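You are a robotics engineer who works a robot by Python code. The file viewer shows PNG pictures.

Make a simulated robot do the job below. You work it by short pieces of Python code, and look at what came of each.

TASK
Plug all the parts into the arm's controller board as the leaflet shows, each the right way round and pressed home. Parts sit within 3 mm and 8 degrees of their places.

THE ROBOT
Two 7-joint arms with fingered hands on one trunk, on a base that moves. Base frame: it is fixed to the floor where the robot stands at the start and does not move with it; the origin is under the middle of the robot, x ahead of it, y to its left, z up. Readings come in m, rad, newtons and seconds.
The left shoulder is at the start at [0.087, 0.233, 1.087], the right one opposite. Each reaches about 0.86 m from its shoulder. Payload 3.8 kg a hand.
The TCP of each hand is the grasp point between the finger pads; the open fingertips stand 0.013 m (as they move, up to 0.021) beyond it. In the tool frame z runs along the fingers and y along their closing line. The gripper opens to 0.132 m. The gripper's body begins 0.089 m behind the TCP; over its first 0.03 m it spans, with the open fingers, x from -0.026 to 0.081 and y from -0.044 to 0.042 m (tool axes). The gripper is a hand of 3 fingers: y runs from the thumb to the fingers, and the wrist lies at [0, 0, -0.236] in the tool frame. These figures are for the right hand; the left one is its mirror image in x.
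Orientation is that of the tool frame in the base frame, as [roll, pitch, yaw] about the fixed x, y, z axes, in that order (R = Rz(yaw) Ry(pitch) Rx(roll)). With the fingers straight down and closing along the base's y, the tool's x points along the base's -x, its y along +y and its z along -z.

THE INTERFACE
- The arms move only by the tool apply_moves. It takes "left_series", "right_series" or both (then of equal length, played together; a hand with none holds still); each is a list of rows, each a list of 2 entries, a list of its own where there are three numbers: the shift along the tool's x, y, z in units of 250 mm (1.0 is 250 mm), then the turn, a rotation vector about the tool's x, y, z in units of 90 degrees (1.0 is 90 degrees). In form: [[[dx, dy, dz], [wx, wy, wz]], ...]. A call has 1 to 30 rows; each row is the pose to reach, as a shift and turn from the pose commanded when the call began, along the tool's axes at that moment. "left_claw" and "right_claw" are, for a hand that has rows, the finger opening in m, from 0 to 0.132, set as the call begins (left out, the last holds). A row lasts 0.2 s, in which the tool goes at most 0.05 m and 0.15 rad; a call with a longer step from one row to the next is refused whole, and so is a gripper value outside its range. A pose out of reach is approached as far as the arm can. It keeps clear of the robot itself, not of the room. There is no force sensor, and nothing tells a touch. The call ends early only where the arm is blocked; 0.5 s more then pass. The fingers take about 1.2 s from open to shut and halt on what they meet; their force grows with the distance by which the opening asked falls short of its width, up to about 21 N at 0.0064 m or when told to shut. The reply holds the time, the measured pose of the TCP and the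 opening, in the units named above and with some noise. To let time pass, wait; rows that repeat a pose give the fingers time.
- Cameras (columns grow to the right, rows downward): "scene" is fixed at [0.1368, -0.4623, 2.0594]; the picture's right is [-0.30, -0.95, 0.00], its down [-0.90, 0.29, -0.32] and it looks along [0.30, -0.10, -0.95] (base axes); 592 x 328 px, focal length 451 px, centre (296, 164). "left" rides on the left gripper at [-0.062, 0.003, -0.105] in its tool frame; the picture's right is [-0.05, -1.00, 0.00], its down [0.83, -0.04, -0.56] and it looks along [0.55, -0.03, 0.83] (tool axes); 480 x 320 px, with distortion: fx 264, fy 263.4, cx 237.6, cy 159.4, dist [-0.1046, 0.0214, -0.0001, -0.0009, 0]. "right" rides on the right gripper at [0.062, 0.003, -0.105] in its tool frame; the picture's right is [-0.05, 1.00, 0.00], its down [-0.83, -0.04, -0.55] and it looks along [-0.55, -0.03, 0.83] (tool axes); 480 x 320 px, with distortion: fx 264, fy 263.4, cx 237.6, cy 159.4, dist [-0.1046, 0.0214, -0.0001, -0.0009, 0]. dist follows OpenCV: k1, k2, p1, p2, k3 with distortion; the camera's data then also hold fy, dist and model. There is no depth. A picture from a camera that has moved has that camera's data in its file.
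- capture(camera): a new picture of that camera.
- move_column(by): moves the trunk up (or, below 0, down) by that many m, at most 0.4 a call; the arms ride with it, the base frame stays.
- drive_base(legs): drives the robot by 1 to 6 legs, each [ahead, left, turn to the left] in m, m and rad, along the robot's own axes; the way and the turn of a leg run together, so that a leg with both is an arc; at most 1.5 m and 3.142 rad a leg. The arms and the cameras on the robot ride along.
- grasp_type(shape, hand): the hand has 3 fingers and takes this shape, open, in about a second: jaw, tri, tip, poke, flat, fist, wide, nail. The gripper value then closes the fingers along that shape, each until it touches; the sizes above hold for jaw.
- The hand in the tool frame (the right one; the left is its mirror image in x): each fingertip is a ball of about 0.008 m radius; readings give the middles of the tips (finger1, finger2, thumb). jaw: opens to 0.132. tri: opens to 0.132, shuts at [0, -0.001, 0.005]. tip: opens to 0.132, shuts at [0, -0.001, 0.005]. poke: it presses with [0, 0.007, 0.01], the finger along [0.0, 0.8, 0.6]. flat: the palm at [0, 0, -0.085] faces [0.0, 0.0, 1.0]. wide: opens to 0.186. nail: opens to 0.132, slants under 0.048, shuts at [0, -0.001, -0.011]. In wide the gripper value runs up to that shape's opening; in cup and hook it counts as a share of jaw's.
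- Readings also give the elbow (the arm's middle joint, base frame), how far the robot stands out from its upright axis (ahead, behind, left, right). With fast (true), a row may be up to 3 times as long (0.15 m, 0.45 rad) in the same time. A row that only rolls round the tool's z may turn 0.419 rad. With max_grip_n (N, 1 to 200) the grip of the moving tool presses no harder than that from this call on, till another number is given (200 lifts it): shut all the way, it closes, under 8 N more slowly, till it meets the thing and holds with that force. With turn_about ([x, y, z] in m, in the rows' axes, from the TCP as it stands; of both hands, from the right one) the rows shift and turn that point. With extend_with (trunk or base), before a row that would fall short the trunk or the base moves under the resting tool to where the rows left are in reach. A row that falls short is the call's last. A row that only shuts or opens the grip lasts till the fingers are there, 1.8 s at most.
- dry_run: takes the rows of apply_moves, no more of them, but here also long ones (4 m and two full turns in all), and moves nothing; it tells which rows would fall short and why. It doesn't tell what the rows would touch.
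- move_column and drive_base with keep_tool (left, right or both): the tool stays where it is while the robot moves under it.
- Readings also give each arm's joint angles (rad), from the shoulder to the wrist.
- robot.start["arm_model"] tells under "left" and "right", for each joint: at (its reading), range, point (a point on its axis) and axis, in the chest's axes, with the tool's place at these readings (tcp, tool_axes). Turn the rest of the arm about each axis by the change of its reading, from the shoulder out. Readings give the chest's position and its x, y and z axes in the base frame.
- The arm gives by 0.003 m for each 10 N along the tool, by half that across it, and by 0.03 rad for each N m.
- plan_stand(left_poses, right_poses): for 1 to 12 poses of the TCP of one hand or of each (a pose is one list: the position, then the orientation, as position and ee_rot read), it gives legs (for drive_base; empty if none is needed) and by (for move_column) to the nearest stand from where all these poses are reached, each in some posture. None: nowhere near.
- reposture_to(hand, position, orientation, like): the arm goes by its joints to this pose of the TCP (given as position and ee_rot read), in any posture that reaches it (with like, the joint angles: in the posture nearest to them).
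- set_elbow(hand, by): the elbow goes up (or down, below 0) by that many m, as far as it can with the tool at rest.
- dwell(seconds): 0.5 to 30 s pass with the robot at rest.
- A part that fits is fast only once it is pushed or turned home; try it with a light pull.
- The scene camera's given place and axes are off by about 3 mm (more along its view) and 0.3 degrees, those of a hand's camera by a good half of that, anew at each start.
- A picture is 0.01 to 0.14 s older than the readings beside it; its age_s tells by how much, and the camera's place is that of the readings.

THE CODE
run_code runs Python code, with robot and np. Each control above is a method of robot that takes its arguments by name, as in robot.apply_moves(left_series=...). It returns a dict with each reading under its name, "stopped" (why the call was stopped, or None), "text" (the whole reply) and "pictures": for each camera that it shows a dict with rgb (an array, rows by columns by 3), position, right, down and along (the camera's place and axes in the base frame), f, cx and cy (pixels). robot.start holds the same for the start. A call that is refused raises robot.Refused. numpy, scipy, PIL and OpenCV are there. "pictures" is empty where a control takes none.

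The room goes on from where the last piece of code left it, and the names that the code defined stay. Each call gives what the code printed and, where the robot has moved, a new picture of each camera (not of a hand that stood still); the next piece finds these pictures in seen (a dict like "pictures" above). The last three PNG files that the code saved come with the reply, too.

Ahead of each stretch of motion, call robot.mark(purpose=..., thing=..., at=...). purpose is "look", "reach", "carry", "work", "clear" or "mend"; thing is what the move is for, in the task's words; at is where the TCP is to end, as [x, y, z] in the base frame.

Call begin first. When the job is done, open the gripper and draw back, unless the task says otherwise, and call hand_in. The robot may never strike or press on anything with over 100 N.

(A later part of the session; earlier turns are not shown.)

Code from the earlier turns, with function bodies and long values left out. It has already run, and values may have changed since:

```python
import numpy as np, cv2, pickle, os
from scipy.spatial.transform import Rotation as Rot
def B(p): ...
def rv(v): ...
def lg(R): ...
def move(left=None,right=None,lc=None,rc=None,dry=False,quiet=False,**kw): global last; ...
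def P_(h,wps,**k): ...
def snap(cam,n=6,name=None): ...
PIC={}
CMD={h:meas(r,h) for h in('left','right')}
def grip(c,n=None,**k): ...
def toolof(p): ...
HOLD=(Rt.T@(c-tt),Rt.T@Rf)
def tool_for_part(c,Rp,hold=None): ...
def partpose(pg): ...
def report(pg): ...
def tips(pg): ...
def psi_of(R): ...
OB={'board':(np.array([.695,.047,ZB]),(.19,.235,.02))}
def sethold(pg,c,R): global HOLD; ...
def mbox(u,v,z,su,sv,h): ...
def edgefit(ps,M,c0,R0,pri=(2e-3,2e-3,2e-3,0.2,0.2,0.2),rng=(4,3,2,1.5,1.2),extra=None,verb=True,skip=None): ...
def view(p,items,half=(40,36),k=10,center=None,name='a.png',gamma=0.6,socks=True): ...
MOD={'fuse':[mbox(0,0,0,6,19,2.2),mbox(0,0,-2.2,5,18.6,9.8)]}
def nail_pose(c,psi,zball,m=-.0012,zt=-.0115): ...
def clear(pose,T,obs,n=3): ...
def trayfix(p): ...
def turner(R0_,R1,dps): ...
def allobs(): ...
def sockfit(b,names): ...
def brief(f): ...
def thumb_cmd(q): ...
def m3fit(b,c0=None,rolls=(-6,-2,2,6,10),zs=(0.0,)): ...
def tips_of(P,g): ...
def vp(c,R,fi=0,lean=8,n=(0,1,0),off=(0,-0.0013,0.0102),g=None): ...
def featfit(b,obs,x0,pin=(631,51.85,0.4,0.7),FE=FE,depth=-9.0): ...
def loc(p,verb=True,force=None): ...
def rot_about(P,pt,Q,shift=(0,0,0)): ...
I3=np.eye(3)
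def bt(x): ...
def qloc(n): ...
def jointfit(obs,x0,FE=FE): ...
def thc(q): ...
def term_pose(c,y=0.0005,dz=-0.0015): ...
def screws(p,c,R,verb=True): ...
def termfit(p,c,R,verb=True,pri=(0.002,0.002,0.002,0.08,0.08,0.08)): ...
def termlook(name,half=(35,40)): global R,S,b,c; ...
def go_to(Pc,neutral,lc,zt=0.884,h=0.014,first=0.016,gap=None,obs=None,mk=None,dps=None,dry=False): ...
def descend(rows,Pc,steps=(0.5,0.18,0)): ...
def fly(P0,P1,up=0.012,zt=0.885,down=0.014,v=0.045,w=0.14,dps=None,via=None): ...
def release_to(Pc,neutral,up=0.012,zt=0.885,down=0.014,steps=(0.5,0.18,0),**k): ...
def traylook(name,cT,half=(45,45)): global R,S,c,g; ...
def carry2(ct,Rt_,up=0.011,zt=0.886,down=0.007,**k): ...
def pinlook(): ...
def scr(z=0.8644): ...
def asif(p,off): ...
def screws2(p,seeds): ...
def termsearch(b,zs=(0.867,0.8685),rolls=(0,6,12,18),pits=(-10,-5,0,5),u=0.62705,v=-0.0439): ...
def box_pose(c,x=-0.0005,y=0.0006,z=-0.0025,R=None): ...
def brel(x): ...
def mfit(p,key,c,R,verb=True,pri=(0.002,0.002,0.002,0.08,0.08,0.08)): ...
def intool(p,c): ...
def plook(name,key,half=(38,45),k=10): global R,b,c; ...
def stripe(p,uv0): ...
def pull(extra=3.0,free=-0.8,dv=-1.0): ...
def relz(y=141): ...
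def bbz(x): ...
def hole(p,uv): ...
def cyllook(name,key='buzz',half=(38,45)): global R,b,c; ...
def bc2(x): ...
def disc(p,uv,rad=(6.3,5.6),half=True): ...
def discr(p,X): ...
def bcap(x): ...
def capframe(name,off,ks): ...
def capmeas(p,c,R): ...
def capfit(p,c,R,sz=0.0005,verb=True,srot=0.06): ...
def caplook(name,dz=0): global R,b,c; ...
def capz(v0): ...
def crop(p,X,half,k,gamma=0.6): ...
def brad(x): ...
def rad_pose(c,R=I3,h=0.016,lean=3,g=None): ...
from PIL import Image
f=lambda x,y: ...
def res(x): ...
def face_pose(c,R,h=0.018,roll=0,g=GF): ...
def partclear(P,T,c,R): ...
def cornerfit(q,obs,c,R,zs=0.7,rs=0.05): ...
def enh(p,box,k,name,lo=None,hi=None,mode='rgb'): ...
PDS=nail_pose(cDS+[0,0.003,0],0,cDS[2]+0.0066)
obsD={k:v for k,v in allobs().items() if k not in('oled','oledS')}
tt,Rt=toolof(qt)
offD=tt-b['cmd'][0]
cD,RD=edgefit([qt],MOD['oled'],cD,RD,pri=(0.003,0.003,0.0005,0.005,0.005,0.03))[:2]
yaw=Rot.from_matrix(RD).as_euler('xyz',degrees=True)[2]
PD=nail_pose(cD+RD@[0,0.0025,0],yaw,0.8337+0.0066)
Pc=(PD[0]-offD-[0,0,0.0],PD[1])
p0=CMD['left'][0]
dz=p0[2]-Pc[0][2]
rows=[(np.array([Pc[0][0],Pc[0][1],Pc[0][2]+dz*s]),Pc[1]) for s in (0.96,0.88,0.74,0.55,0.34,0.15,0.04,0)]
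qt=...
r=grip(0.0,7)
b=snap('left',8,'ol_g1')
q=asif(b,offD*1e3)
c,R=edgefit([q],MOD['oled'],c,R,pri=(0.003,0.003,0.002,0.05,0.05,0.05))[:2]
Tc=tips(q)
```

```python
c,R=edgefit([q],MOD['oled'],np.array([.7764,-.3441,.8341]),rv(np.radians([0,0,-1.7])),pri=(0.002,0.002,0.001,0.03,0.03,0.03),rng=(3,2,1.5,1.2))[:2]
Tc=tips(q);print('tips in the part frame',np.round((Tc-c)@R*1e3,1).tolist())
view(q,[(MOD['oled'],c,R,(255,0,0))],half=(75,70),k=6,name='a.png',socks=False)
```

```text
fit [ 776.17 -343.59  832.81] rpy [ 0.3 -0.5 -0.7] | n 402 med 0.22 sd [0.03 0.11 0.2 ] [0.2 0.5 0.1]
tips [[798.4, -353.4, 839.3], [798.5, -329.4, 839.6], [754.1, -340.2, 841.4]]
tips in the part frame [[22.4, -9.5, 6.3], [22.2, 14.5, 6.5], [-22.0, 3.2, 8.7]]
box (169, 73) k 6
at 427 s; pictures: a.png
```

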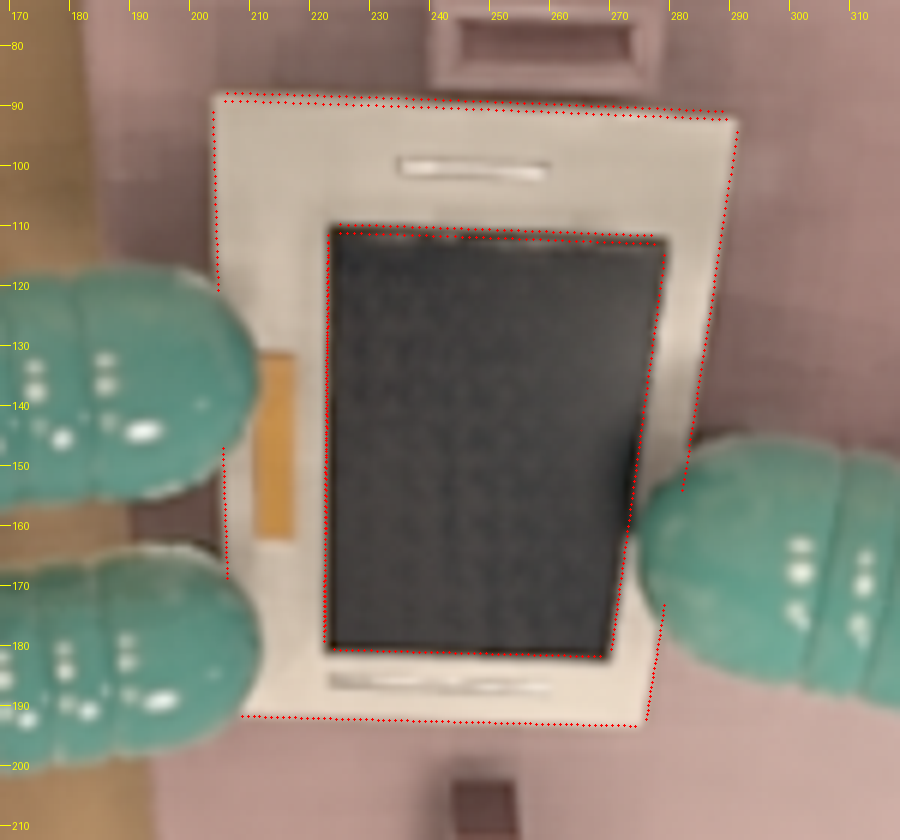

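```python
cg,Rg,qg=c.copy(),R.copy(),q
for nm,key,c0 in [('servo_b3','servo',(677.2,43.1,862)),('sv_p3','servo',(677.2,43.1,854.1)),('sv_pull','servo',(677.2,43.1,854.1)),('cpu_pull','cpu',(677.3,119.9,854.1)),('cpu_b5','cpu',(677.3,119.9,854.1))]:
    try:
        p=qloc(nm); tt,Rt=toolof(p); Tc=np.array([tt+Rt@t for t in p['read']['left_fingertips']])
        c0=np.array(c0)/1e3
        if nm=='servo_b3': c0[2]=Tc[:,2].mean()-0.0068
        cc,RR=edgefit([p],MOD[key],c0,I3,pri=(0.002,0.002,0.002,0.05,0.05,0.05),rng=(3,2,1.5,1.2))[:2]
        print(nm,np.round((Tc-cc)@RR*1e3,1).tolist())
    except Exception as e: print(nm,e)
```

```text
fit [676.57  42.96 855.54] rpy [ 0.6 -2.4  0. ] | n 572 med 0.29 sd [0.03 0.14 0.22] [0.2 0.4 0.1]
servo_b3 [[-17.7, 11.0, 4.3], [-18.3, -12.8, 5.4], [17.8, -0.3, 8.5]]
fit [677.02  43.12 854.43] rpy [1.  1.8 0.2] | n 544 med 0.29 sd [0.03 0.13 0.22] [0.2 0.4 0.1]
sv_p3 [[-17.9, 10.5, 5.9], [-17.8, -13.5, 5.7], [18.5, -0.9, 7.4]]
fit [677.04  43.04 854.49] rpy [0.7 2.  0.1] | n 533 med 0.29 sd [0.03 0.14 0.23] [0.2 0.4 0.1]
sv_pull [[-17.1, 10.9, 4.8], [-17.4, -13.3, 5.8], [17.0, -0.8, 6.6]]
fit [676.95 120.1  853.83] rpy [-0.4  0.1  0.1] | n 402 med 0.26 sd [0.03 0.17 0.34] [0.5 0.9 0.1]
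cpu_pull [[14.8, -10.2, 7.6], [17.8, 14.0, 9.4], [-15.0, -0.6, 7.5]]
fit [677.08 119.84 854.03] rpy [0.4 0.1 0.5] | n 316 med 0.26 sd [0.04 0.19 0.36] [0.5 1.1 0.1]
cpu_b5 [[14.4, -9.0, 7.2], [11.6, 14.1, 8.4], [-15.3, 0.1, 5.5]]
at 427 s; pictures: none, as the robot has not moved
```

```python
Tc=tips(qg); piv=Tc[:2].mean(0)-offD-[0,0,0.006]
P1=rot_about(CMD['left'],piv,rv(np.radians([0,-2.0,0])),(0,0,0))
print('thumb dz',np.round(((P1[0]+P1[1]@[0,-.025,-.0126])-(CMD['left'][0]+CMD['left'][1]@[0,-.025,-.0126]))*1e3,2))
r=move(left=[P1])
b=snap('left',8,'ol_g2'); q=asif(b,offD*1e3+[0,0,1.0])
c,R=edgefit([q],MOD['oled'],np.array([.7762,-.3436,.8337]),rv(np.radians([0,0,-.7])),pri=(0.002,0.002,0.002,0.03,0.03,0.03),rng=(3,2,1.5,1.2))[:2]
Tc=tips(q);print('tips in the part frame',np.round((Tc-c)@R*1e3,1).tolist())
view(q,[(MOD['oled'],c,R,(255,0,0))],half=(75,70),k=6,name='a.png',socks=False)
```

```text
tips [[798.4, -353.4, 839.3], [798.5, -329.4, 839.6], [754.1, -340.2, 841.4]]
thumb dz [-0.25  0.   -1.54]
t 427.5 stopped None chest [0.1848, -0.3906, 1.073]
left T [ 0.7787 -0.3407  0.8309] err mm [-0.   1.4  1.6] rot err deg [ 0.18  0.13 -0.12] open 0.0251 q [2.07, 0.614, -1.478, 1.429, -1.487, 1.419, -1.915]
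fit [ 776.38 -343.53  832.83] rpy [ 0.5 -1.8 -1. ] | n 410 med 0.21 sd [0.03 0.11 0.21] [0.2 0.5 0.1]
tips [[798.2, -353.4, 840.2], [798.4, -329.4, 840.5], [754.3, -340.0, 840.7]]
tips in the part frame [[22.3, -9.4, 6.8], [22.0, 14.6, 6.9], [-21.8, 3.2, 8.5]]
box (169, 73) k 6
at 428 s; pictures: scene, a.png
```

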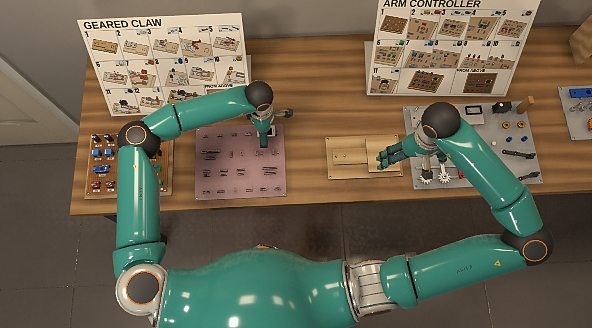

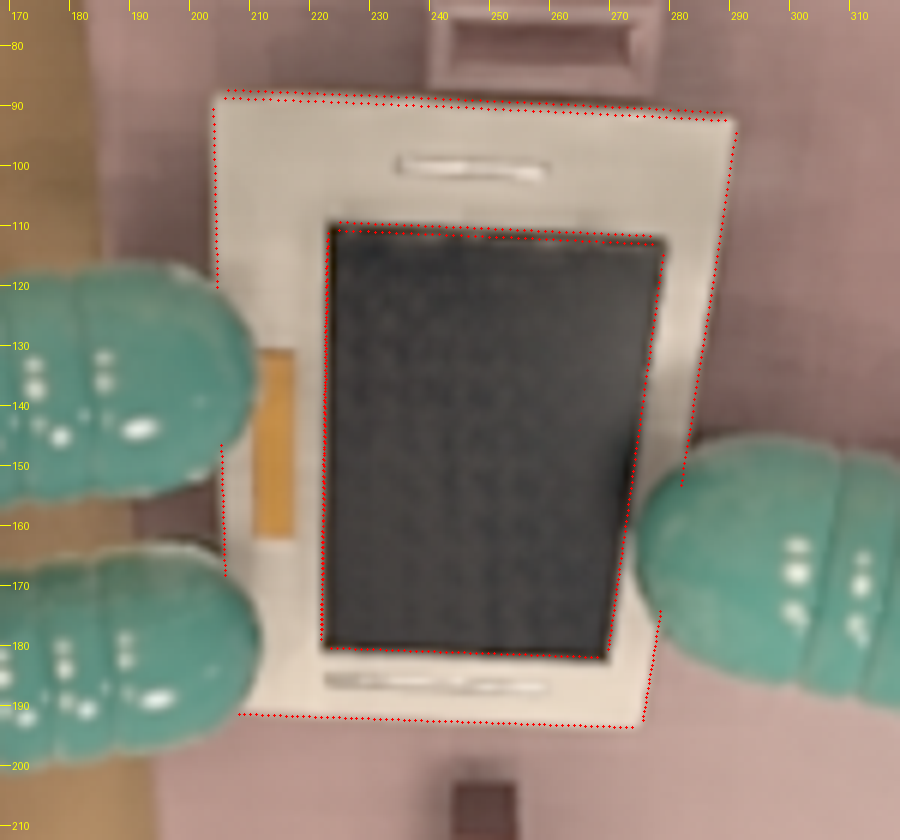

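```python
sethold(q,c,R)
robot.mark(purpose='carry',thing='display',at=B(PDS[0]))
p0,R0_=CMD['left']
r=move(left=[(p0+[0,0,z/1e3],R0_) for z in (0.8,3,7,12)],lc=0.0,max_grip_n=18)
b=snap('left',8,'ol_g3'); q=asif(b,offD*1e3); print(b['read']['left_fingertips']); report(q)
c,R=edgefit([q],MOD['oled'],*partpose(q),pri=(0.002,0.002,0.002,0.05,0.05,0.05),rng=(4,3,2,1.5,1.2))[:2]
Tc=tips(q);print('tips in the part frame',np.round((Tc-c)@R*1e3,1).tolist())
view(q,[(MOD['oled'],c,R,(255,0,0))],half=(75,70),k=6,name='a.png',socks=False)
```

```text
t 428.6 stopped None chest [0.1851, -0.3909, 1.0729]
left T [ 0.7796 -0.3407  0.8407] err mm [ 0.8  1.4 -0.6] rot err deg [ 0.18  0.01 -0.12] open 0.0245 q [2.084, 0.621, -1.471, 1.435, -1.477, 1.435, -1.911]
[[-0.0121, 0.0194, -0.0105], [0.0119, 0.0189, -0.0107], [0.0003, -0.0243, -0.0125]]
part [ 776.38 -343.54  843.83] [ 0.5 -1.8 -1. ]
fit [ 776.22 -343.63  843.66] rpy [ 0.9 -2.3 -0.7] | n 409 med 0.24 sd [0.03 0.11 0.21] [0.2 0.6 0.1]
tips [[798.2, -353.4, 851.2], [798.4, -329.4, 851.5], [754.8, -339.9, 851.8]]
tips in the part frame [[22.4, -9.4, 6.8], [22.3, 14.6, 6.7], [-21.1, 3.6, 9.0]]
box (169, 72) k 6
at 429 s; pictures: scene, left, a.png
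```

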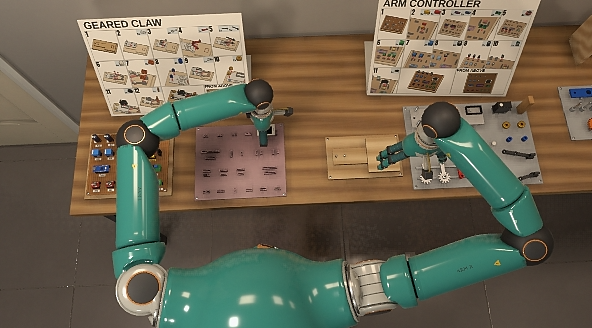

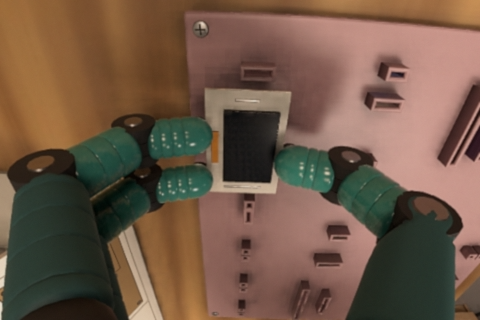

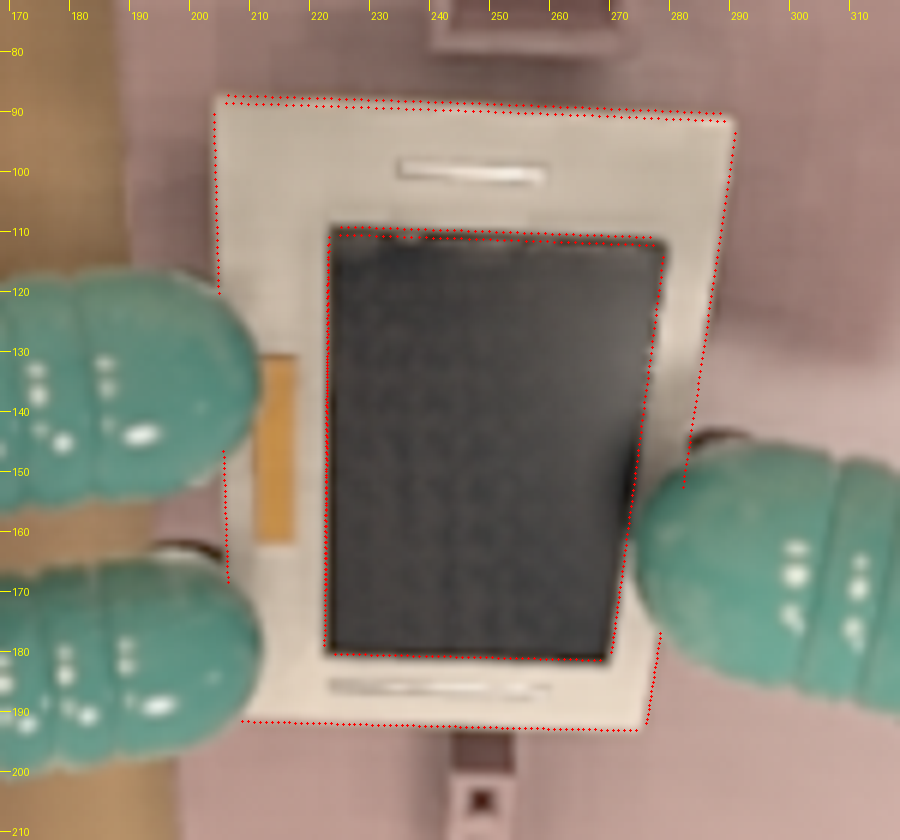

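```python
sethold(q,c,R)
MS=[mbox(0,22,0,22,5.5,22.8),mbox(0,-22,0,14,5.5,22.8)]
c0=np.array([716.9,-19.9,864.3])/1e3
PS_={}
for nm in ['ra_b1b','ra_b2','ra_b4','ra_b6','red_b3','red_b4','red_b5']:
    try:
        p=qloc(nm); PS_[nm]=p; print(nm,np.round(p['position']*1e3),end=' ')
        edgefit([p],MS,c0,I3,rng=(2,1.5,1.2),pri=(1e-3,1e-3,.2e-3,.001,.001,.01))
    except Exception as e: print(nm,e)
print([k for k in PIC if k[:2] in('5v','v5','5V','x1','x2','x3','t1','t2','t3','fv')])
view(PS_['ra_b2'],[(MS,c0,I3,(255,0,0))],half=(60,55),k=8,name='a.png',socks=False,center=c0-[0,0,.008])
view(PS_['red_b5'],[(MS,c0,I3,(255,0,0))],half=(75,70),k=6,name='b.png',socks=False,center=c0-[0,0,.008])
```

```text
ra_b1b [736.  78. 990.] fit [716.89 -20.18 864.4 ] rpy [-0.   0.   0.1] | n 329 med 0.21 sd [0.06 0.12 0.17] [0.1 0.1 0.1]
ra_b2 [737.  75. 988.] fit [716.85 -20.18 864.39] rpy [-0.  -0.   0.2] | n 319 med 0.20 sd [0.06 0.11 0.17] [0.1 0.1 0.1]
ra_b4 [736.  76. 977.] fit [716.86 -20.18 864.39] rpy [-0.   0.   0.1] | n 321 med 0.16 sd [0.06 0.12 0.16] [0.1 0.1 0.1]
ra_b6 [737.  76. 979.] fit [716.86 -20.2  864.38] rpy [-0.   0.   0.1] | n 317 med 0.16 sd [0.06 0.11 0.16] [0.1 0.1 0.1]
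red_b3 [702.  51. 952.] fit [717.12 -20.25 864.46] rpy [0.  0.  0.4] | n 175 med 0.43 sd [0.15 0.11 0.19] [0.1 0.1 0.4]
red_b4 [702.  51. 951.] fit [717.13 -20.24 864.45] rpy [0.  0.  0.3] | n 177 med 0.41 sd [0.15 0.11 0.18] [0.1 0.1 0.4]
red_b5 [701.  51. 954.] fit [717.1  -20.22 864.44] rpy [0.  0.  0.4] | n 172 med 0.41 sd [0.15 0.11 0.19] [0.1 0.1 0.4]
['5v_h', '5v_h2', '5v_g', '5v_g1', '5v_g2', '5v_g3', '5v_b', '5v_b2', '5v_b3', '5v_b4', '5v_pull', '5v_out', 'x1_h', 'x1_g0', 'x1_g1', 'x1_b0', 'x1_b1', 'x1_b2', 'x1_b3', 'x1_b4', 'x2_g0', 'x2_g1', 'x2_b0', 'x2_b1', 'x2_b2', 'x2_b3', 'x3_g0', 'x3_g1', 'x3_b0', 'x3_b1', 'x3_b2', 'x3_b3', 'x3_b4', 'x3_b5', 'x3_b6', 'x3_b7', 'x3_b8', 'x3_b9', 'x3_b10', 'x3_b11', 'x3_b12']
box (69, 42) k 8
box (147, 41) k 6
at 429 s; pictures: a.png, b.png
```

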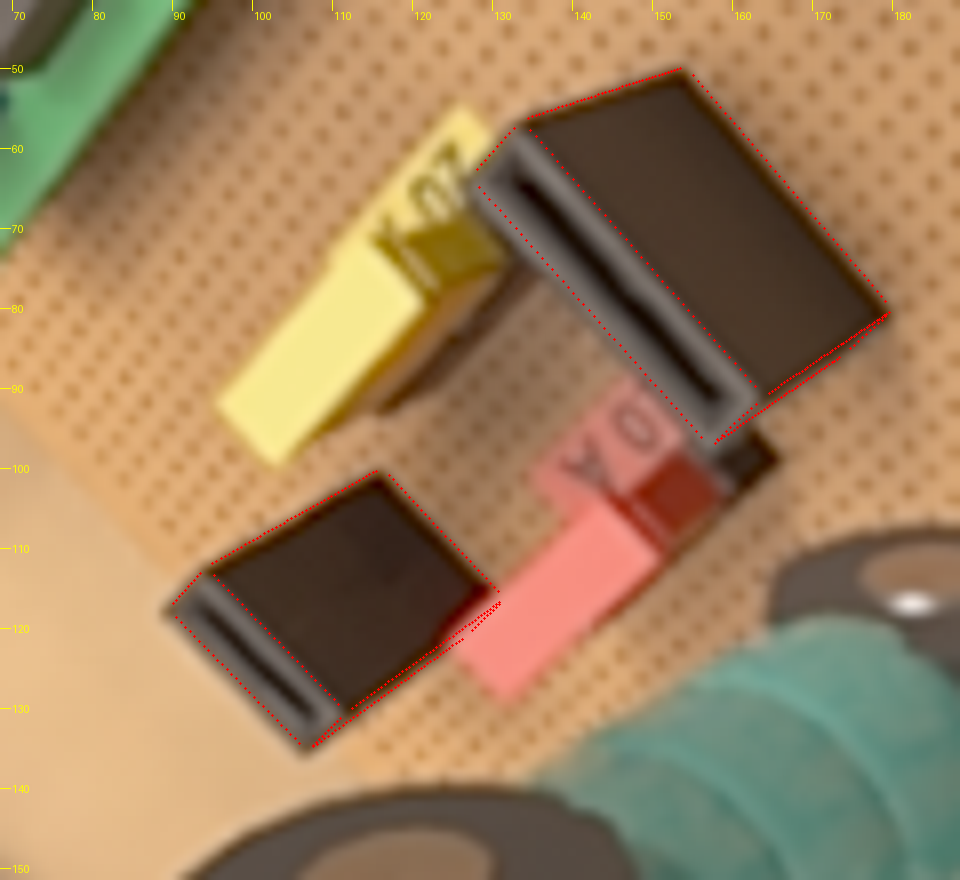

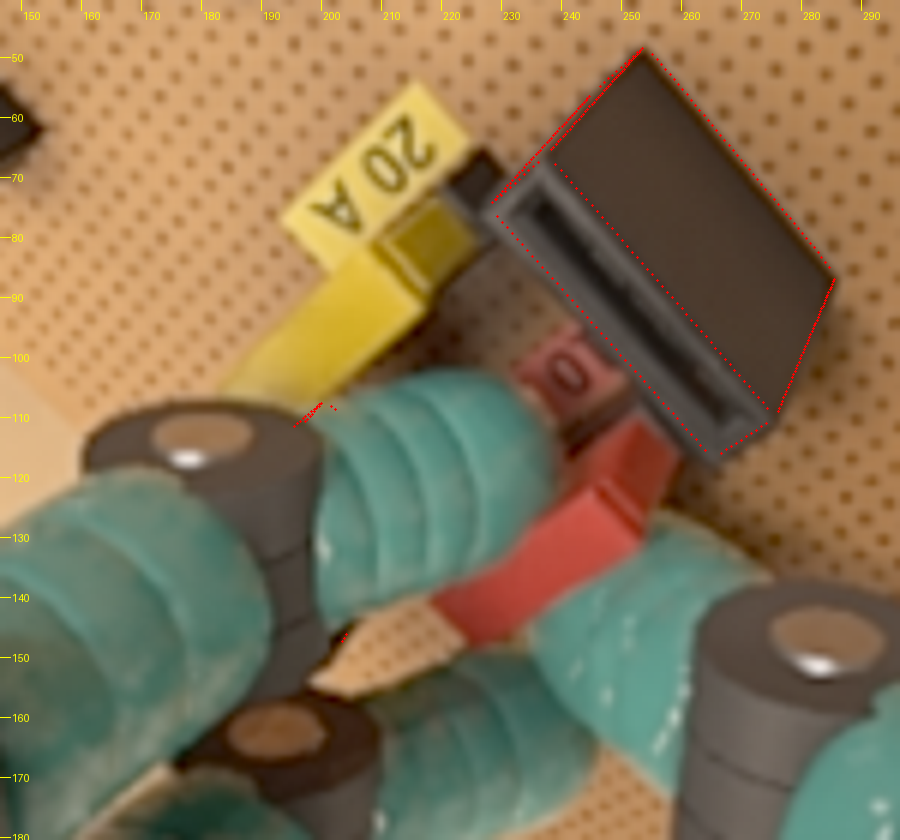

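```python
cHov=np.array([716.95,-20.05,879.0])/1e3
P=tool_for_part(cHov,I3); Pc=(P[0]-np.array([0.3,0.9,-0.5])/1e3,P[1])
p0,R0_=CMD['left']; Rs=turner(R0_,Pc[1],(psi_of(Pc[1])-psi_of(R0_)+180)%360-180)
hv=Pc[0]+[0,0,0.005]; e=hv-p0; e[2]=0; e/=np.linalg.norm(e)
m1=p0+e*0.07; m1[2]=0.874; m2=hv-e*0.07; m2[2]=0.889
rows=P_('left',[(p0+e*0.006+[0,0,0.010],Rs(.05),.022),(m1,Rs(.3)),(m2,Rs(.9)),(hv-e*0.008+[0,0,0.005],Rs(1),.03),(hv,Rs(1),.012)],v=0.04,w=0.1)
rows=descend(rows,Pc,(0.35,0))
Tt=np.array(b['read']['left_fingertips'])
for p in rows: print(np.round(p[0]*1e3,1),clear(p,Tt,obsD,1),'pins',np.round((p[0]+p[1]@(HOLD[0]+HOLD[1]@[0,0.022,-.0107]))*1e3,1))
r=move(left=rows,dry=True)
```

```text
[ 777.8 -336.9  846.7] [(16.5, 'hoL', 'th')] pins [ 775.1 -317.6  839.8]
[ 773.5 -313.3  859.4] [(28.5, 'hoL', 'f1')] pins [ 770.8 -294.1  852.4]
[ 767.1 -278.3  870.7] [(39.8, 'hradio', 'f1')] pins [ 764.4 -259.1  863.8]
[ 760.5 -241.9  876.5] [(48.8, 'h5a', 'th')] pins [ 757.7 -222.6  869.6]
[ 753.8 -204.9  879.5] [(49.8, 'hpl', 'th')] pins [ 750.9 -185.6  872.6]
[ 747.  -167.8  882.5] [(52.7, 'hpl', 'th')] pins [ 744.1 -148.6  875.5]
[ 740.3 -130.8  885.5] [(59.9, 'hpl', 'th')] pins [ 737.3 -111.6  878.5]
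[733.7 -94.9 887.9] [(46.9, 'board_b', 'f2')] pins [730.7 -75.7 880.9]
[728.2 -64.2 887.8] [(29.1, 'oled1_b', 'f2')] pins [725.1 -45.  880.8]
[723.3 -37.6 886. ] [(24.1, 'oled1_b', 'th')] pins [720.2 -18.4 879. ]
[720.4 -21.5 882.7] [(19.5, 'oled0_b', 'f2')] pins [717.3  -2.3 875.7]
[719.8 -18.1 880.8] [(16.9, 'oled0_b', 'f2')] pins [716.6   1.1 873.8]
[719.8 -18.1 877.5] [(13.9, 'oled0_b', 'f2')] pins [716.7   1.1 870.6]
[719.8 -18.1 875.8] [(12.2, 'oled0_b', 'f2')] pins [716.7   1.1 868.8]
14 rows; every row is in reach
left fingertips at the last pose, as now bent (base frame): [[0.705, -0.222, 0.887], [0.711, -0.199, 0.887], [0.667, -0.198, 0.889]]
at 429 s; pictures: scene
```

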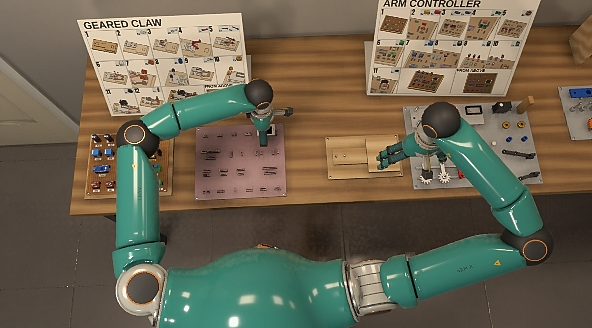

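```python
r=move(left=rows)
b=loc(snap('left',12,'ol_b0')); report(b); print(b['read']['left_fingertips'])
c,R=edgefit([b],MOD['oled'],*partpose(b),pri=(0.002,0.002,0.002,0.05,0.05,0.05),rng=(3,2,1.5,1.2))[:2]
print('pins',[np.round(c*1e3+R@[0,y,-10.7],2) for y in (22,-22)])
cs=np.array([716.95,-20.05,864.8])/1e3; MS=[mbox(0,22,0,22,5.5,23.3),mbox(0,-22,0,14,5.5,23.3)]
view(b,[(MOD['oled'],c,R,(255,0,0)),(MS[1:],cs,I3,(0,255,0))],half=(75,80),k=6,name='a.png',socks=False,center=c-[0,.012,0])
Image.fromarray(b['rgb'].astype(np.uint8)).resize((1440,960),Image.LANCZOS).save('b.png')
```

```text
t 431.7 stopped None chest [0.1848, -0.3912, 1.0783]
left T [ 0.7197 -0.0144  0.8765] err mm [-0.1  3.8  0.7] rot err deg [ 0.03 -0.34  0.09] open 0.0245 q [1.915, 1.555, -1.431, 1.934, -1.388, 1.424, -2.36]
cell 0 0 cost 0.052 next 0.057 | tool-cmd mm [ 0.56  1.11 -0.1 ] deg [ 0.15 -0.31  0.09]
part [717.19 -19.86 879.37] [ 0.2 -0.3  0.1]
[[-0.0121, 0.0194, -0.0105], [0.0119, 0.0189, -0.0107], [0.0003, -0.0243, -0.0125]]
fit [717.37 -19.97 879.63] rpy [ 0.1 -0.4 -0.2] | n 405 med 0.19 sd [0.03 0.1  0.19] [0.2 0.5 0.1]
pins [array([717.51,   2.05, 868.96]), array([717.37, -41.95, 868.89])]
box (170, 42) k 6
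at 432 s; pictures: scene, left, a.png, b.png
```

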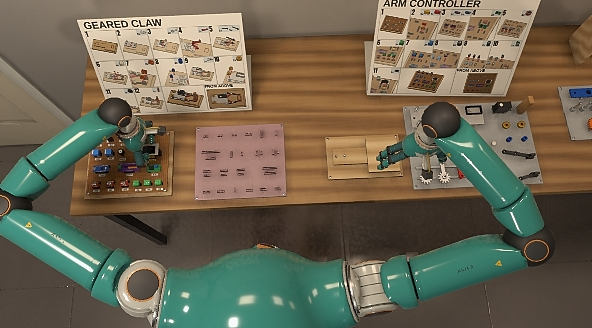

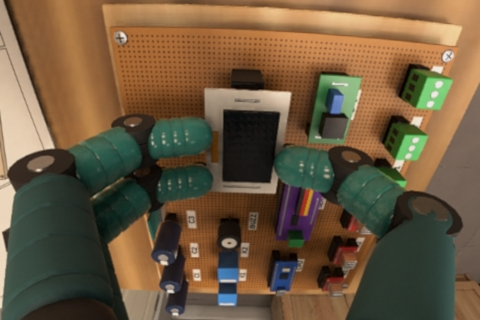

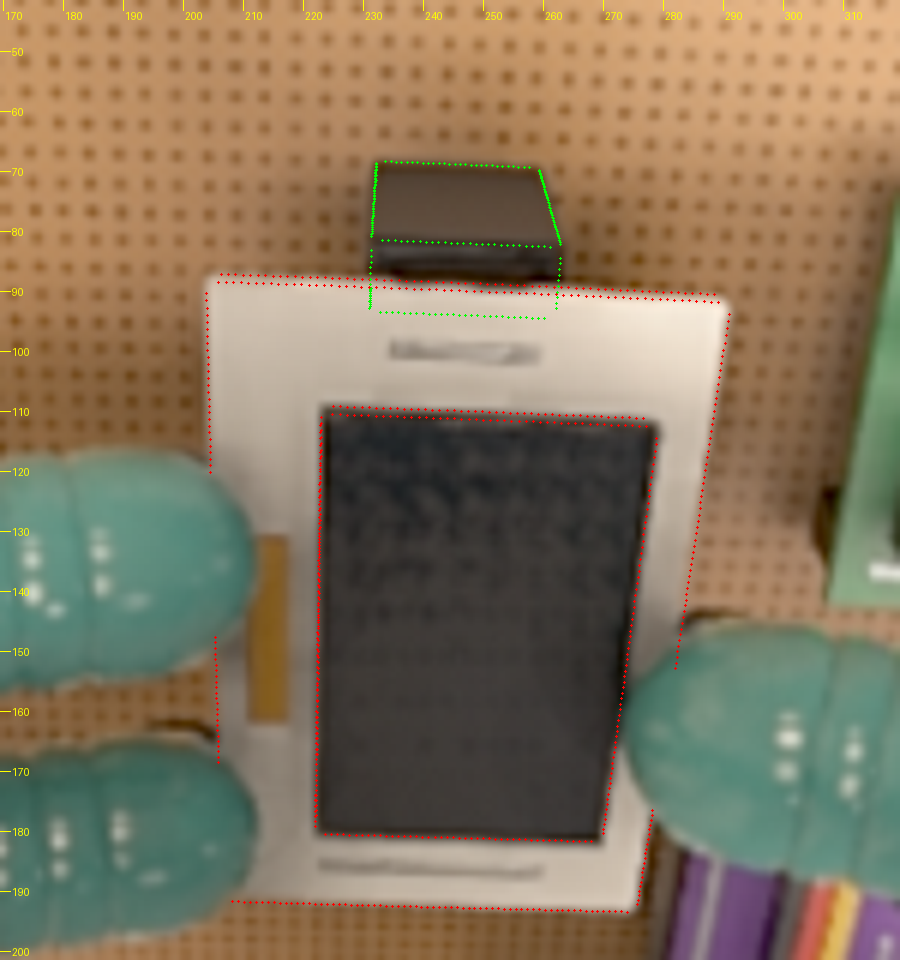

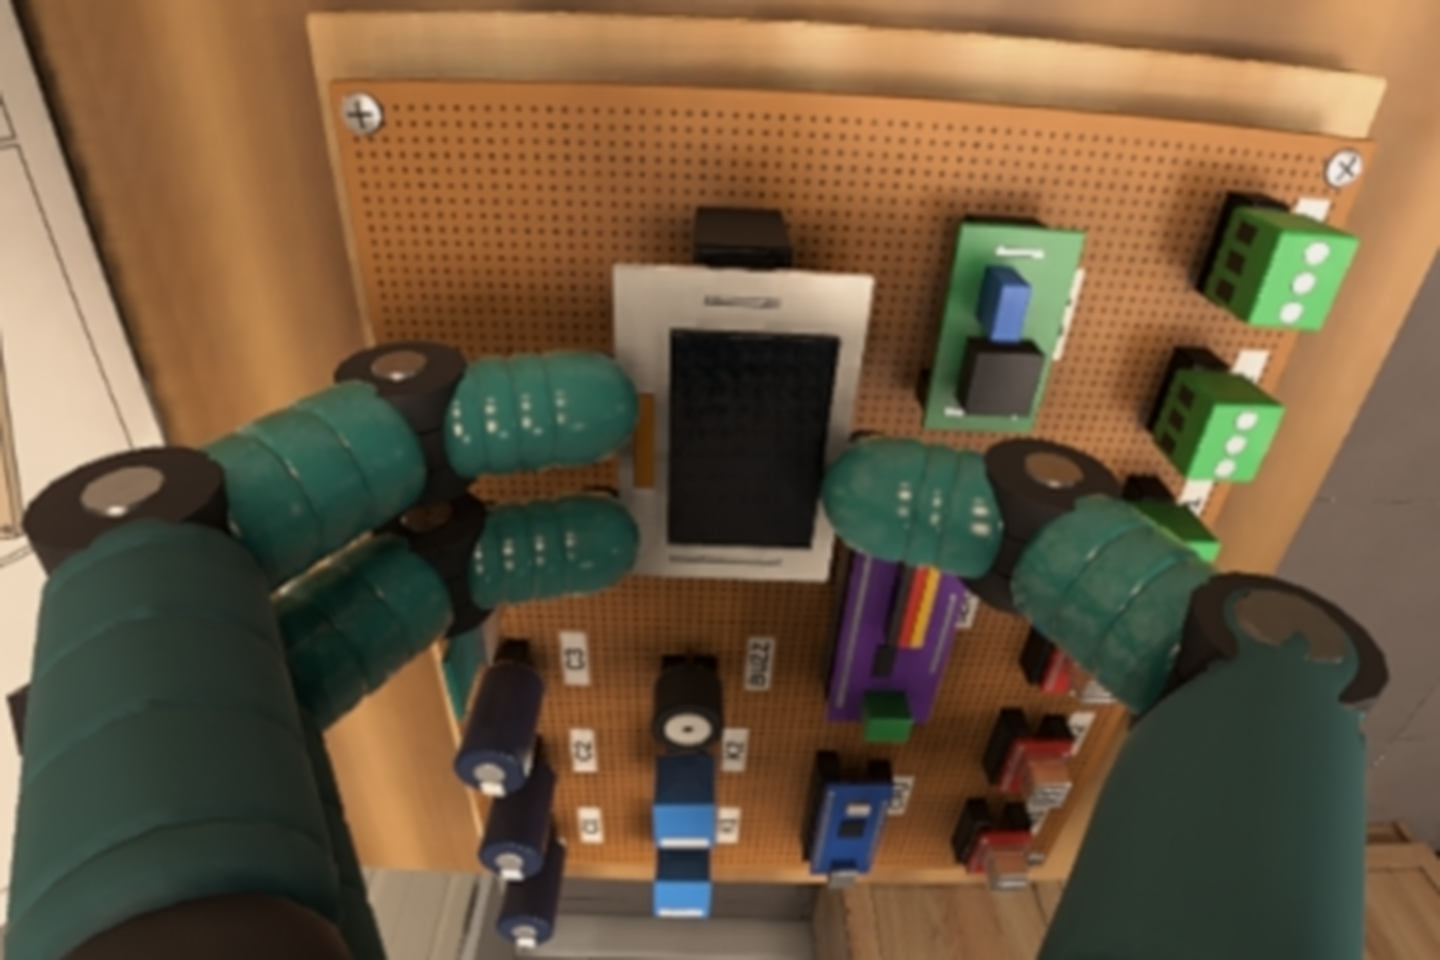

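```python
sethold(b,c,R)
cf,_=edgefit([b],[mbox(0,0,0,14,5.5,23.3)],np.array([716.95,-42.05,864.8])/1e3,I3,rng=(2,1.5,1.2),pri=(1e-3,1e-3,.3e-3,.001,.001,.001))[:2]
robot.mark(purpose='work',thing='display',at=B(tool_for_part(np.array([.717,-.02,.868]),I3)[0]))
P1=rot_about(CMD['left'],c-toolof(b)[0]+CMD['left'][0]-[0,0,.0107],rv(np.radians([0,0.3,0.2])))
p0,R0_=P1
r=move(left=[(p0+np.array(d)/1e3,R0_) for d in [(-0.55,0.1,-1.5),(-0.55,0.2,-4),(-0.55,0.3,-6.8),(-0.55,0.3,-9.5)]])
b=loc(snap('left',12,'ol_b1')); report(b); print(b['read']['left_fingertips'])
c,R=edgefit([b],MOD['oled'],*partpose(b),pri=(0.002,0.002,0.002,0.05,0.05,0.05),rng=(3,2,1.5,1.2))[:2]
print('pins',[np.round(c*1e3+R@[0,y,-10.7],2) for y in (22,-22)])
view(b,[(MOD['oled'],c,R,(255,0,0)),(MS[1:],cs,I3,(0,255,0))],half=(75,80),k=6,name='a.png',socks=False,center=c-[0,.012,0])
```

```text
fit [717.24 -42.31 864.8 ] rpy [0. 0. 0.] | n 100 med 0.35 sd [0.1  0.12 0.3 ] [0.1 0.1 0.1]
t 432.7 stopped None chest [0.1839, -0.3911, 1.0787]
left T [ 0.7196 -0.016   0.871 ] err mm [0.4 1.9 4.7] rot err deg [ 0.04 -0.29  0.06] open 0.0254 q [1.901, 1.548, -1.435, 1.927, -1.393, 1.415, -2.36]
cell 0 0 cost 0.056 next 0.072 | tool-cmd mm [1.16 0.9  3.09] deg [ 0.13 -0.27 -0.01]
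part [717.47 -19.87 873.32] [ 0.1 -0.  -0.1]
[[-0.0116, 0.0174, -0.0119], [0.0118, 0.0178, -0.0123], [0.0, -0.0254, -0.0126]]
fit [717.04 -19.8  873.73] rpy [ 0.8 -1.3 -0.1] | n 408 med 0.18 sd [0.03 0.11 0.21] [0.3 0.6 0.1]
pins [array([717.31,   2.33, 863.32]), array([717.28, -41.66, 862.74])]
box (171, 43) k 6
at 433 s; pictures: scene, left, a.png
```

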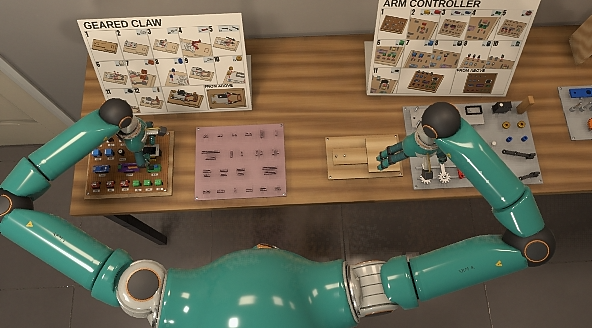

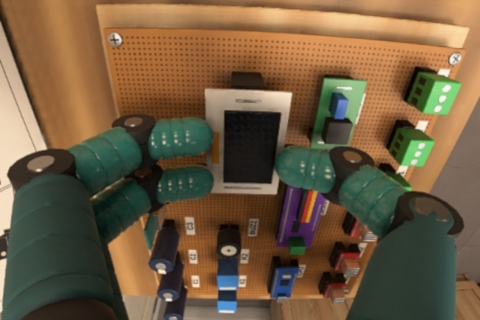

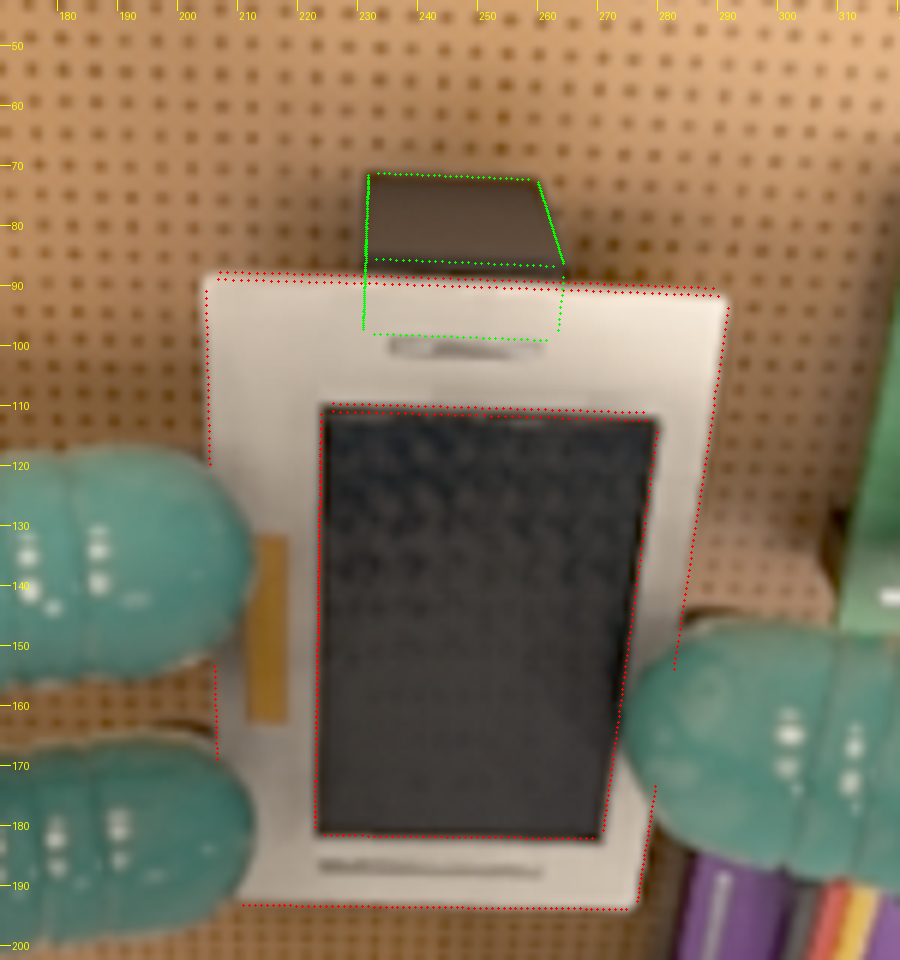

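```python
sethold(b,c,R)
p0,R0_=CMD['left']
r=move(left=[(p0+np.array(d)/1e3,R0_) for d in [(-0.1,-0.3,-2),(-0.2,-0.4,-5),(-0.2,-0.4,-8)]])
b=loc(snap('left',12,'ol_b2')); report(b); print(b['read']['left_fingertips'])
c,R=edgefit([b],MOD['oled'],*partpose(b),pri=(0.002,0.002,0.002,0.05,0.05,0.05),rng=(3,2,1.5,1.2))[:2]
print('pins',[np.round(c*1e3+R@[0,y,-10.7],2) for y in (22,-22)])
view(b,[(MOD['oled'],c,R,(255,0,0)),(MS[1:],cs,I3,(0,255,0))],half=(75,80),k=6,name='a.png',socks=False,center=c-[0,.012,0])
```

```text
t 433.5 stopped None chest [0.1839, -0.3913, 1.0786]
left T [ 0.7181 -0.0156  0.865 ] err mm [-1.   2.6  6.7] rot err deg [ 0.04 -0.47  0.  ] open 0.026 q [1.888, 1.546, -1.436, 1.93, -1.403, 1.4, -2.358]
cell 0 0 cost 0.077 next 0.095 | tool-cmd mm [1.26 1.3  5.11] deg [ 0.13 -0.41 -0.05]
part [716.93 -19.8  867.74] [ 0.8 -1.5 -0.1]
[[-0.0116, 0.0174, -0.0119], [0.0118, 0.0178, -0.0123], [-0.0002, -0.0249, -0.0139]]
fit [716.86 -19.72 868.05] rpy [ 0.5 -0.4 -0.1] | n 407 med 0.17 sd [0.03 0.1  0.2 ] [0.2 0.5 0.1]
pins [array([716.96,   2.38, 857.55]), array([716.92, -41.62, 857.16])]
box (172, 43) k 6
at 434 s; pictures: scene, left, a.png
```

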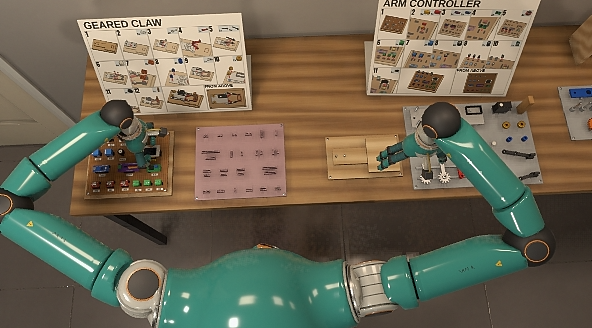

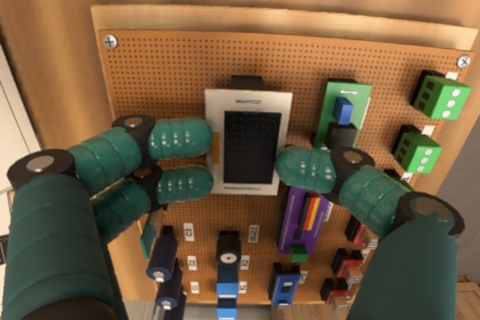

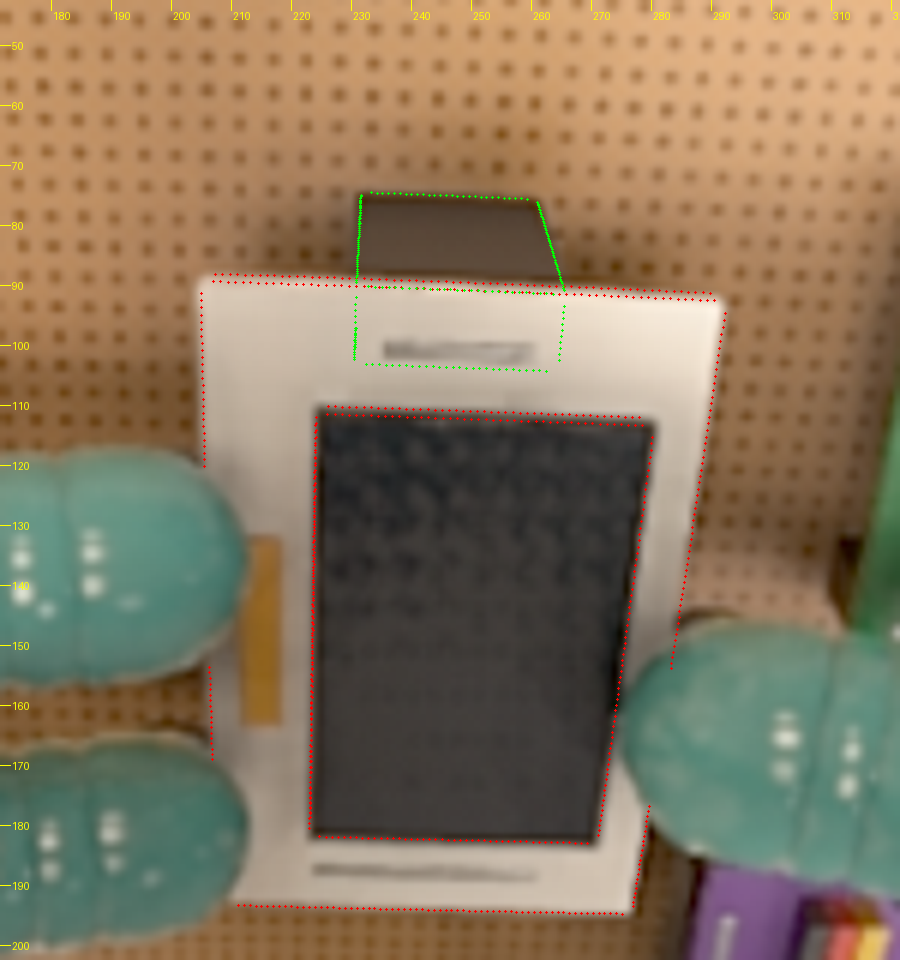

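```python
sethold(b,c,R); t_before=toolof(b)[0]
p0,R0_=CMD['left']
r=move(left=[(p0+np.array(d)/1e3,R0_) for d in [(0,-0.15,-1.6),(0,-0.3,-3)]])
b=loc(snap('left',12,'ol_b3')); report(b); print(b['read']['left_fingertips'],'tool moved',np.round((toolof(b)[0]-t_before)*1e3,2))
c,R=edgefit([b],MOD['oled'],*partpose(b),pri=(0.002,0.002,0.002,0.05,0.05,0.05),rng=(3,2,1.5,1.2))[:2]
print('pins',[np.round(c*1e3+R@[0,y,-10.7],2) for y in (22,-22)])
```

```text
t 434.2 stopped None chest [0.1836, -0.391, 1.0787]
left T [ 0.7183 -0.0157  0.8645] err mm [-0.8  2.8  9.2] rot err deg [ 0.15 -0.58  0.06] open 0.0263 q [1.887, 1.545, -1.436, 1.93, -1.407, 1.4, -2.356]
cell 0 0 cost 0.082 next 0.100 | tool-cmd mm [1.43 1.55 7.69] deg [ 0.19 -0.51 -0.01]
part [717.03 -19.77 867.62] [ 0.6 -0.5 -0. ]
[[-0.0116, 0.0174, -0.0119], [0.0118, 0.0178, -0.0123], [-0.0002, -0.0249, -0.0139]] tool moved [ 0.18 -0.05 -0.42]
fit [716.83 -19.78 868.09] rpy [ 0.4 -0.4 -0. ] | n 404 med 0.22 sd [0.03 0.1  0.21] [0.2 0.5 0.1]
pins [array([716.91,   2.29, 857.54]), array([716.91, -41.71, 857.24])]
at 434 s; pictures: scene
```

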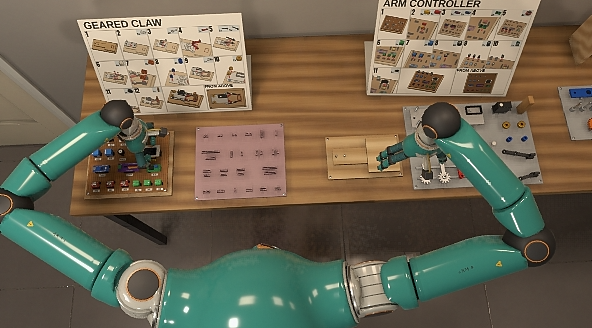

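```python
sethold(b,c,R)
r=pull(3.2,-0.2,0.5)
b=loc(snap('left',12,'ol_b4')); report(b); print(b['read']['left_fingertips'])
c,R=edgefit([b],MOD['oled'],np.array([716.85,-19.8,868.3])/1e3,I3,pri=(0.002,0.002,0.002,0.05,0.05,0.05),rng=(3,2,1.5,1.2))[:2]
view(b,[(MOD['oled'],c,R,(255,0,0)),(MS[1:],cs,I3,(0,255,0))],half=(75,80),k=6,name='a.png',socks=False,center=c-[0,.012,0])
```

```text
cell 0 0 cost 0.070 next 0.090 | tool-cmd mm [ 0.82  1.1  -1.96] deg [ 0.22 -0.09 -0.06]
part [716.26 -19.73 869.55] [ 0.4  0.  -0.1]
[[-0.0125, 0.0193, -0.0114], [0.0117, 0.0184, -0.0107], [-0.0004, -0.0235, -0.0118]]
fit [716.87 -19.82 868.13] rpy [ 0.4 -0.4  0. ] | n 405 med 0.17 sd [0.03 0.1  0.19] [0.2 0.5 0.1]
box (170, 42) k 6
at 435 s; pictures: scene, a.png
```

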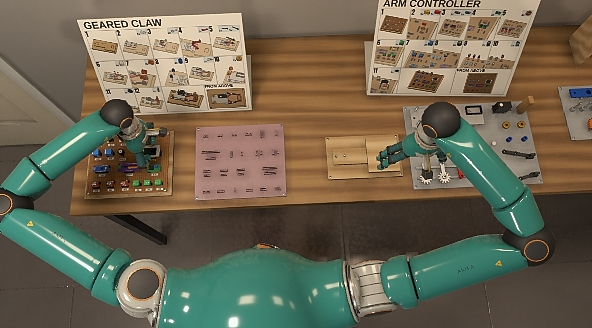

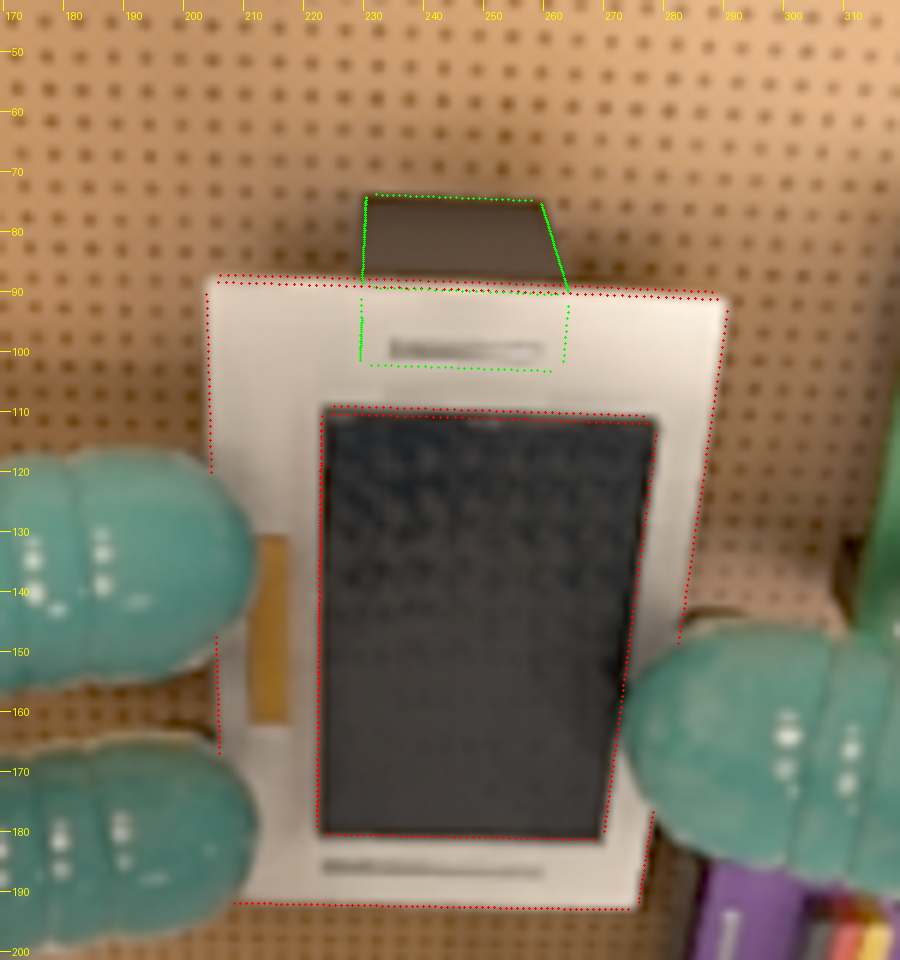

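```python
p0,R0_=CMD['left']; pn=p0+np.array([-0.0006,0,-0.0022])
OB['oledP']=(np.array([.71685,-.0198,.8681]),np.array([.0343,.0522,.0016]))
rows=[(pn,R0_),(pn+[-0.0006,0,0.0003],R0_),(pn+[-0.0008,0,0.005],R0_),(pn+[-0.0008,0,0.018],R0_),(pn+[-0.0008,0,0.040],R0_),(pn+[-0.0008,-0.004,0.060],R0_)]
print([clear((p[0]+[.0008,.001,-.0003],p[1]),np.array([[-.012,.0255,-.0115],[.012,.0255,-.0115],[0,-.0278,-.012]]),allobs(),2) for p in rows[:4]])
Pend=(np.array([0.675,-0.060,0.990]),R0_)
robot.mark(purpose='clear',thing='display',at=B(Pend[0]))
r=move(left=rows,lc=0.042)
b1=snap('left',8,'ol_out')
if r['stopped'] is None:
    rows2=P_('left',[(Pend[0],Pend[1],.015)],v=0.035,w=0.1)
    r=move(left=rows2,lc=0.11)
b=snap('left',12,'fin')
Image.fromarray(b1['rgb'].astype(np.uint8)).resize((1440,960),Image.LANCZOS).save('a.png')
Image.fromarray(b['rgb'].astype(np.uint8)).resize((1440,960),Image.LANCZOS).save('b.png')
```

```text
[[(1.4, 'oledP_b', 'th'), (6.0, 'Fyel_b', 'th')], [(2.0, 'oledP_b', 'th'), (6.6, 'Fyel_b', 'th')], [(3.4, 'oledP_b', 'th'), (10.1, 'Fred_b', 'f1')], [(14.6, 'oledP_b', 'f2'), (18.4, 'rad_b', 'f2')]]
t 436.9 stopped None chest [0.1846, -0.3905, 1.0777]
left T [ 0.7178 -0.0201  0.9241] err mm [ 0.2  2.  -0.1] rot err deg [ 0.21 -0.12 -0.06] open 0.042 q [1.97, 1.56, -1.356, 1.915, -1.319, 1.546, -2.356]
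t 438.9 stopped None chest [0.1852, -0.3907, 1.0773]
left T [ 0.6744 -0.0581  0.9903] err mm [-0.6  1.9  0.3] rot err deg [ 0.21 -0.12 -0.06] open 0.1106 q [2.15, 1.571, -1.312, 2.03, -1.182, 1.676, -2.187]
at 439 s; pictures: scene, left, a.png, b.png
```

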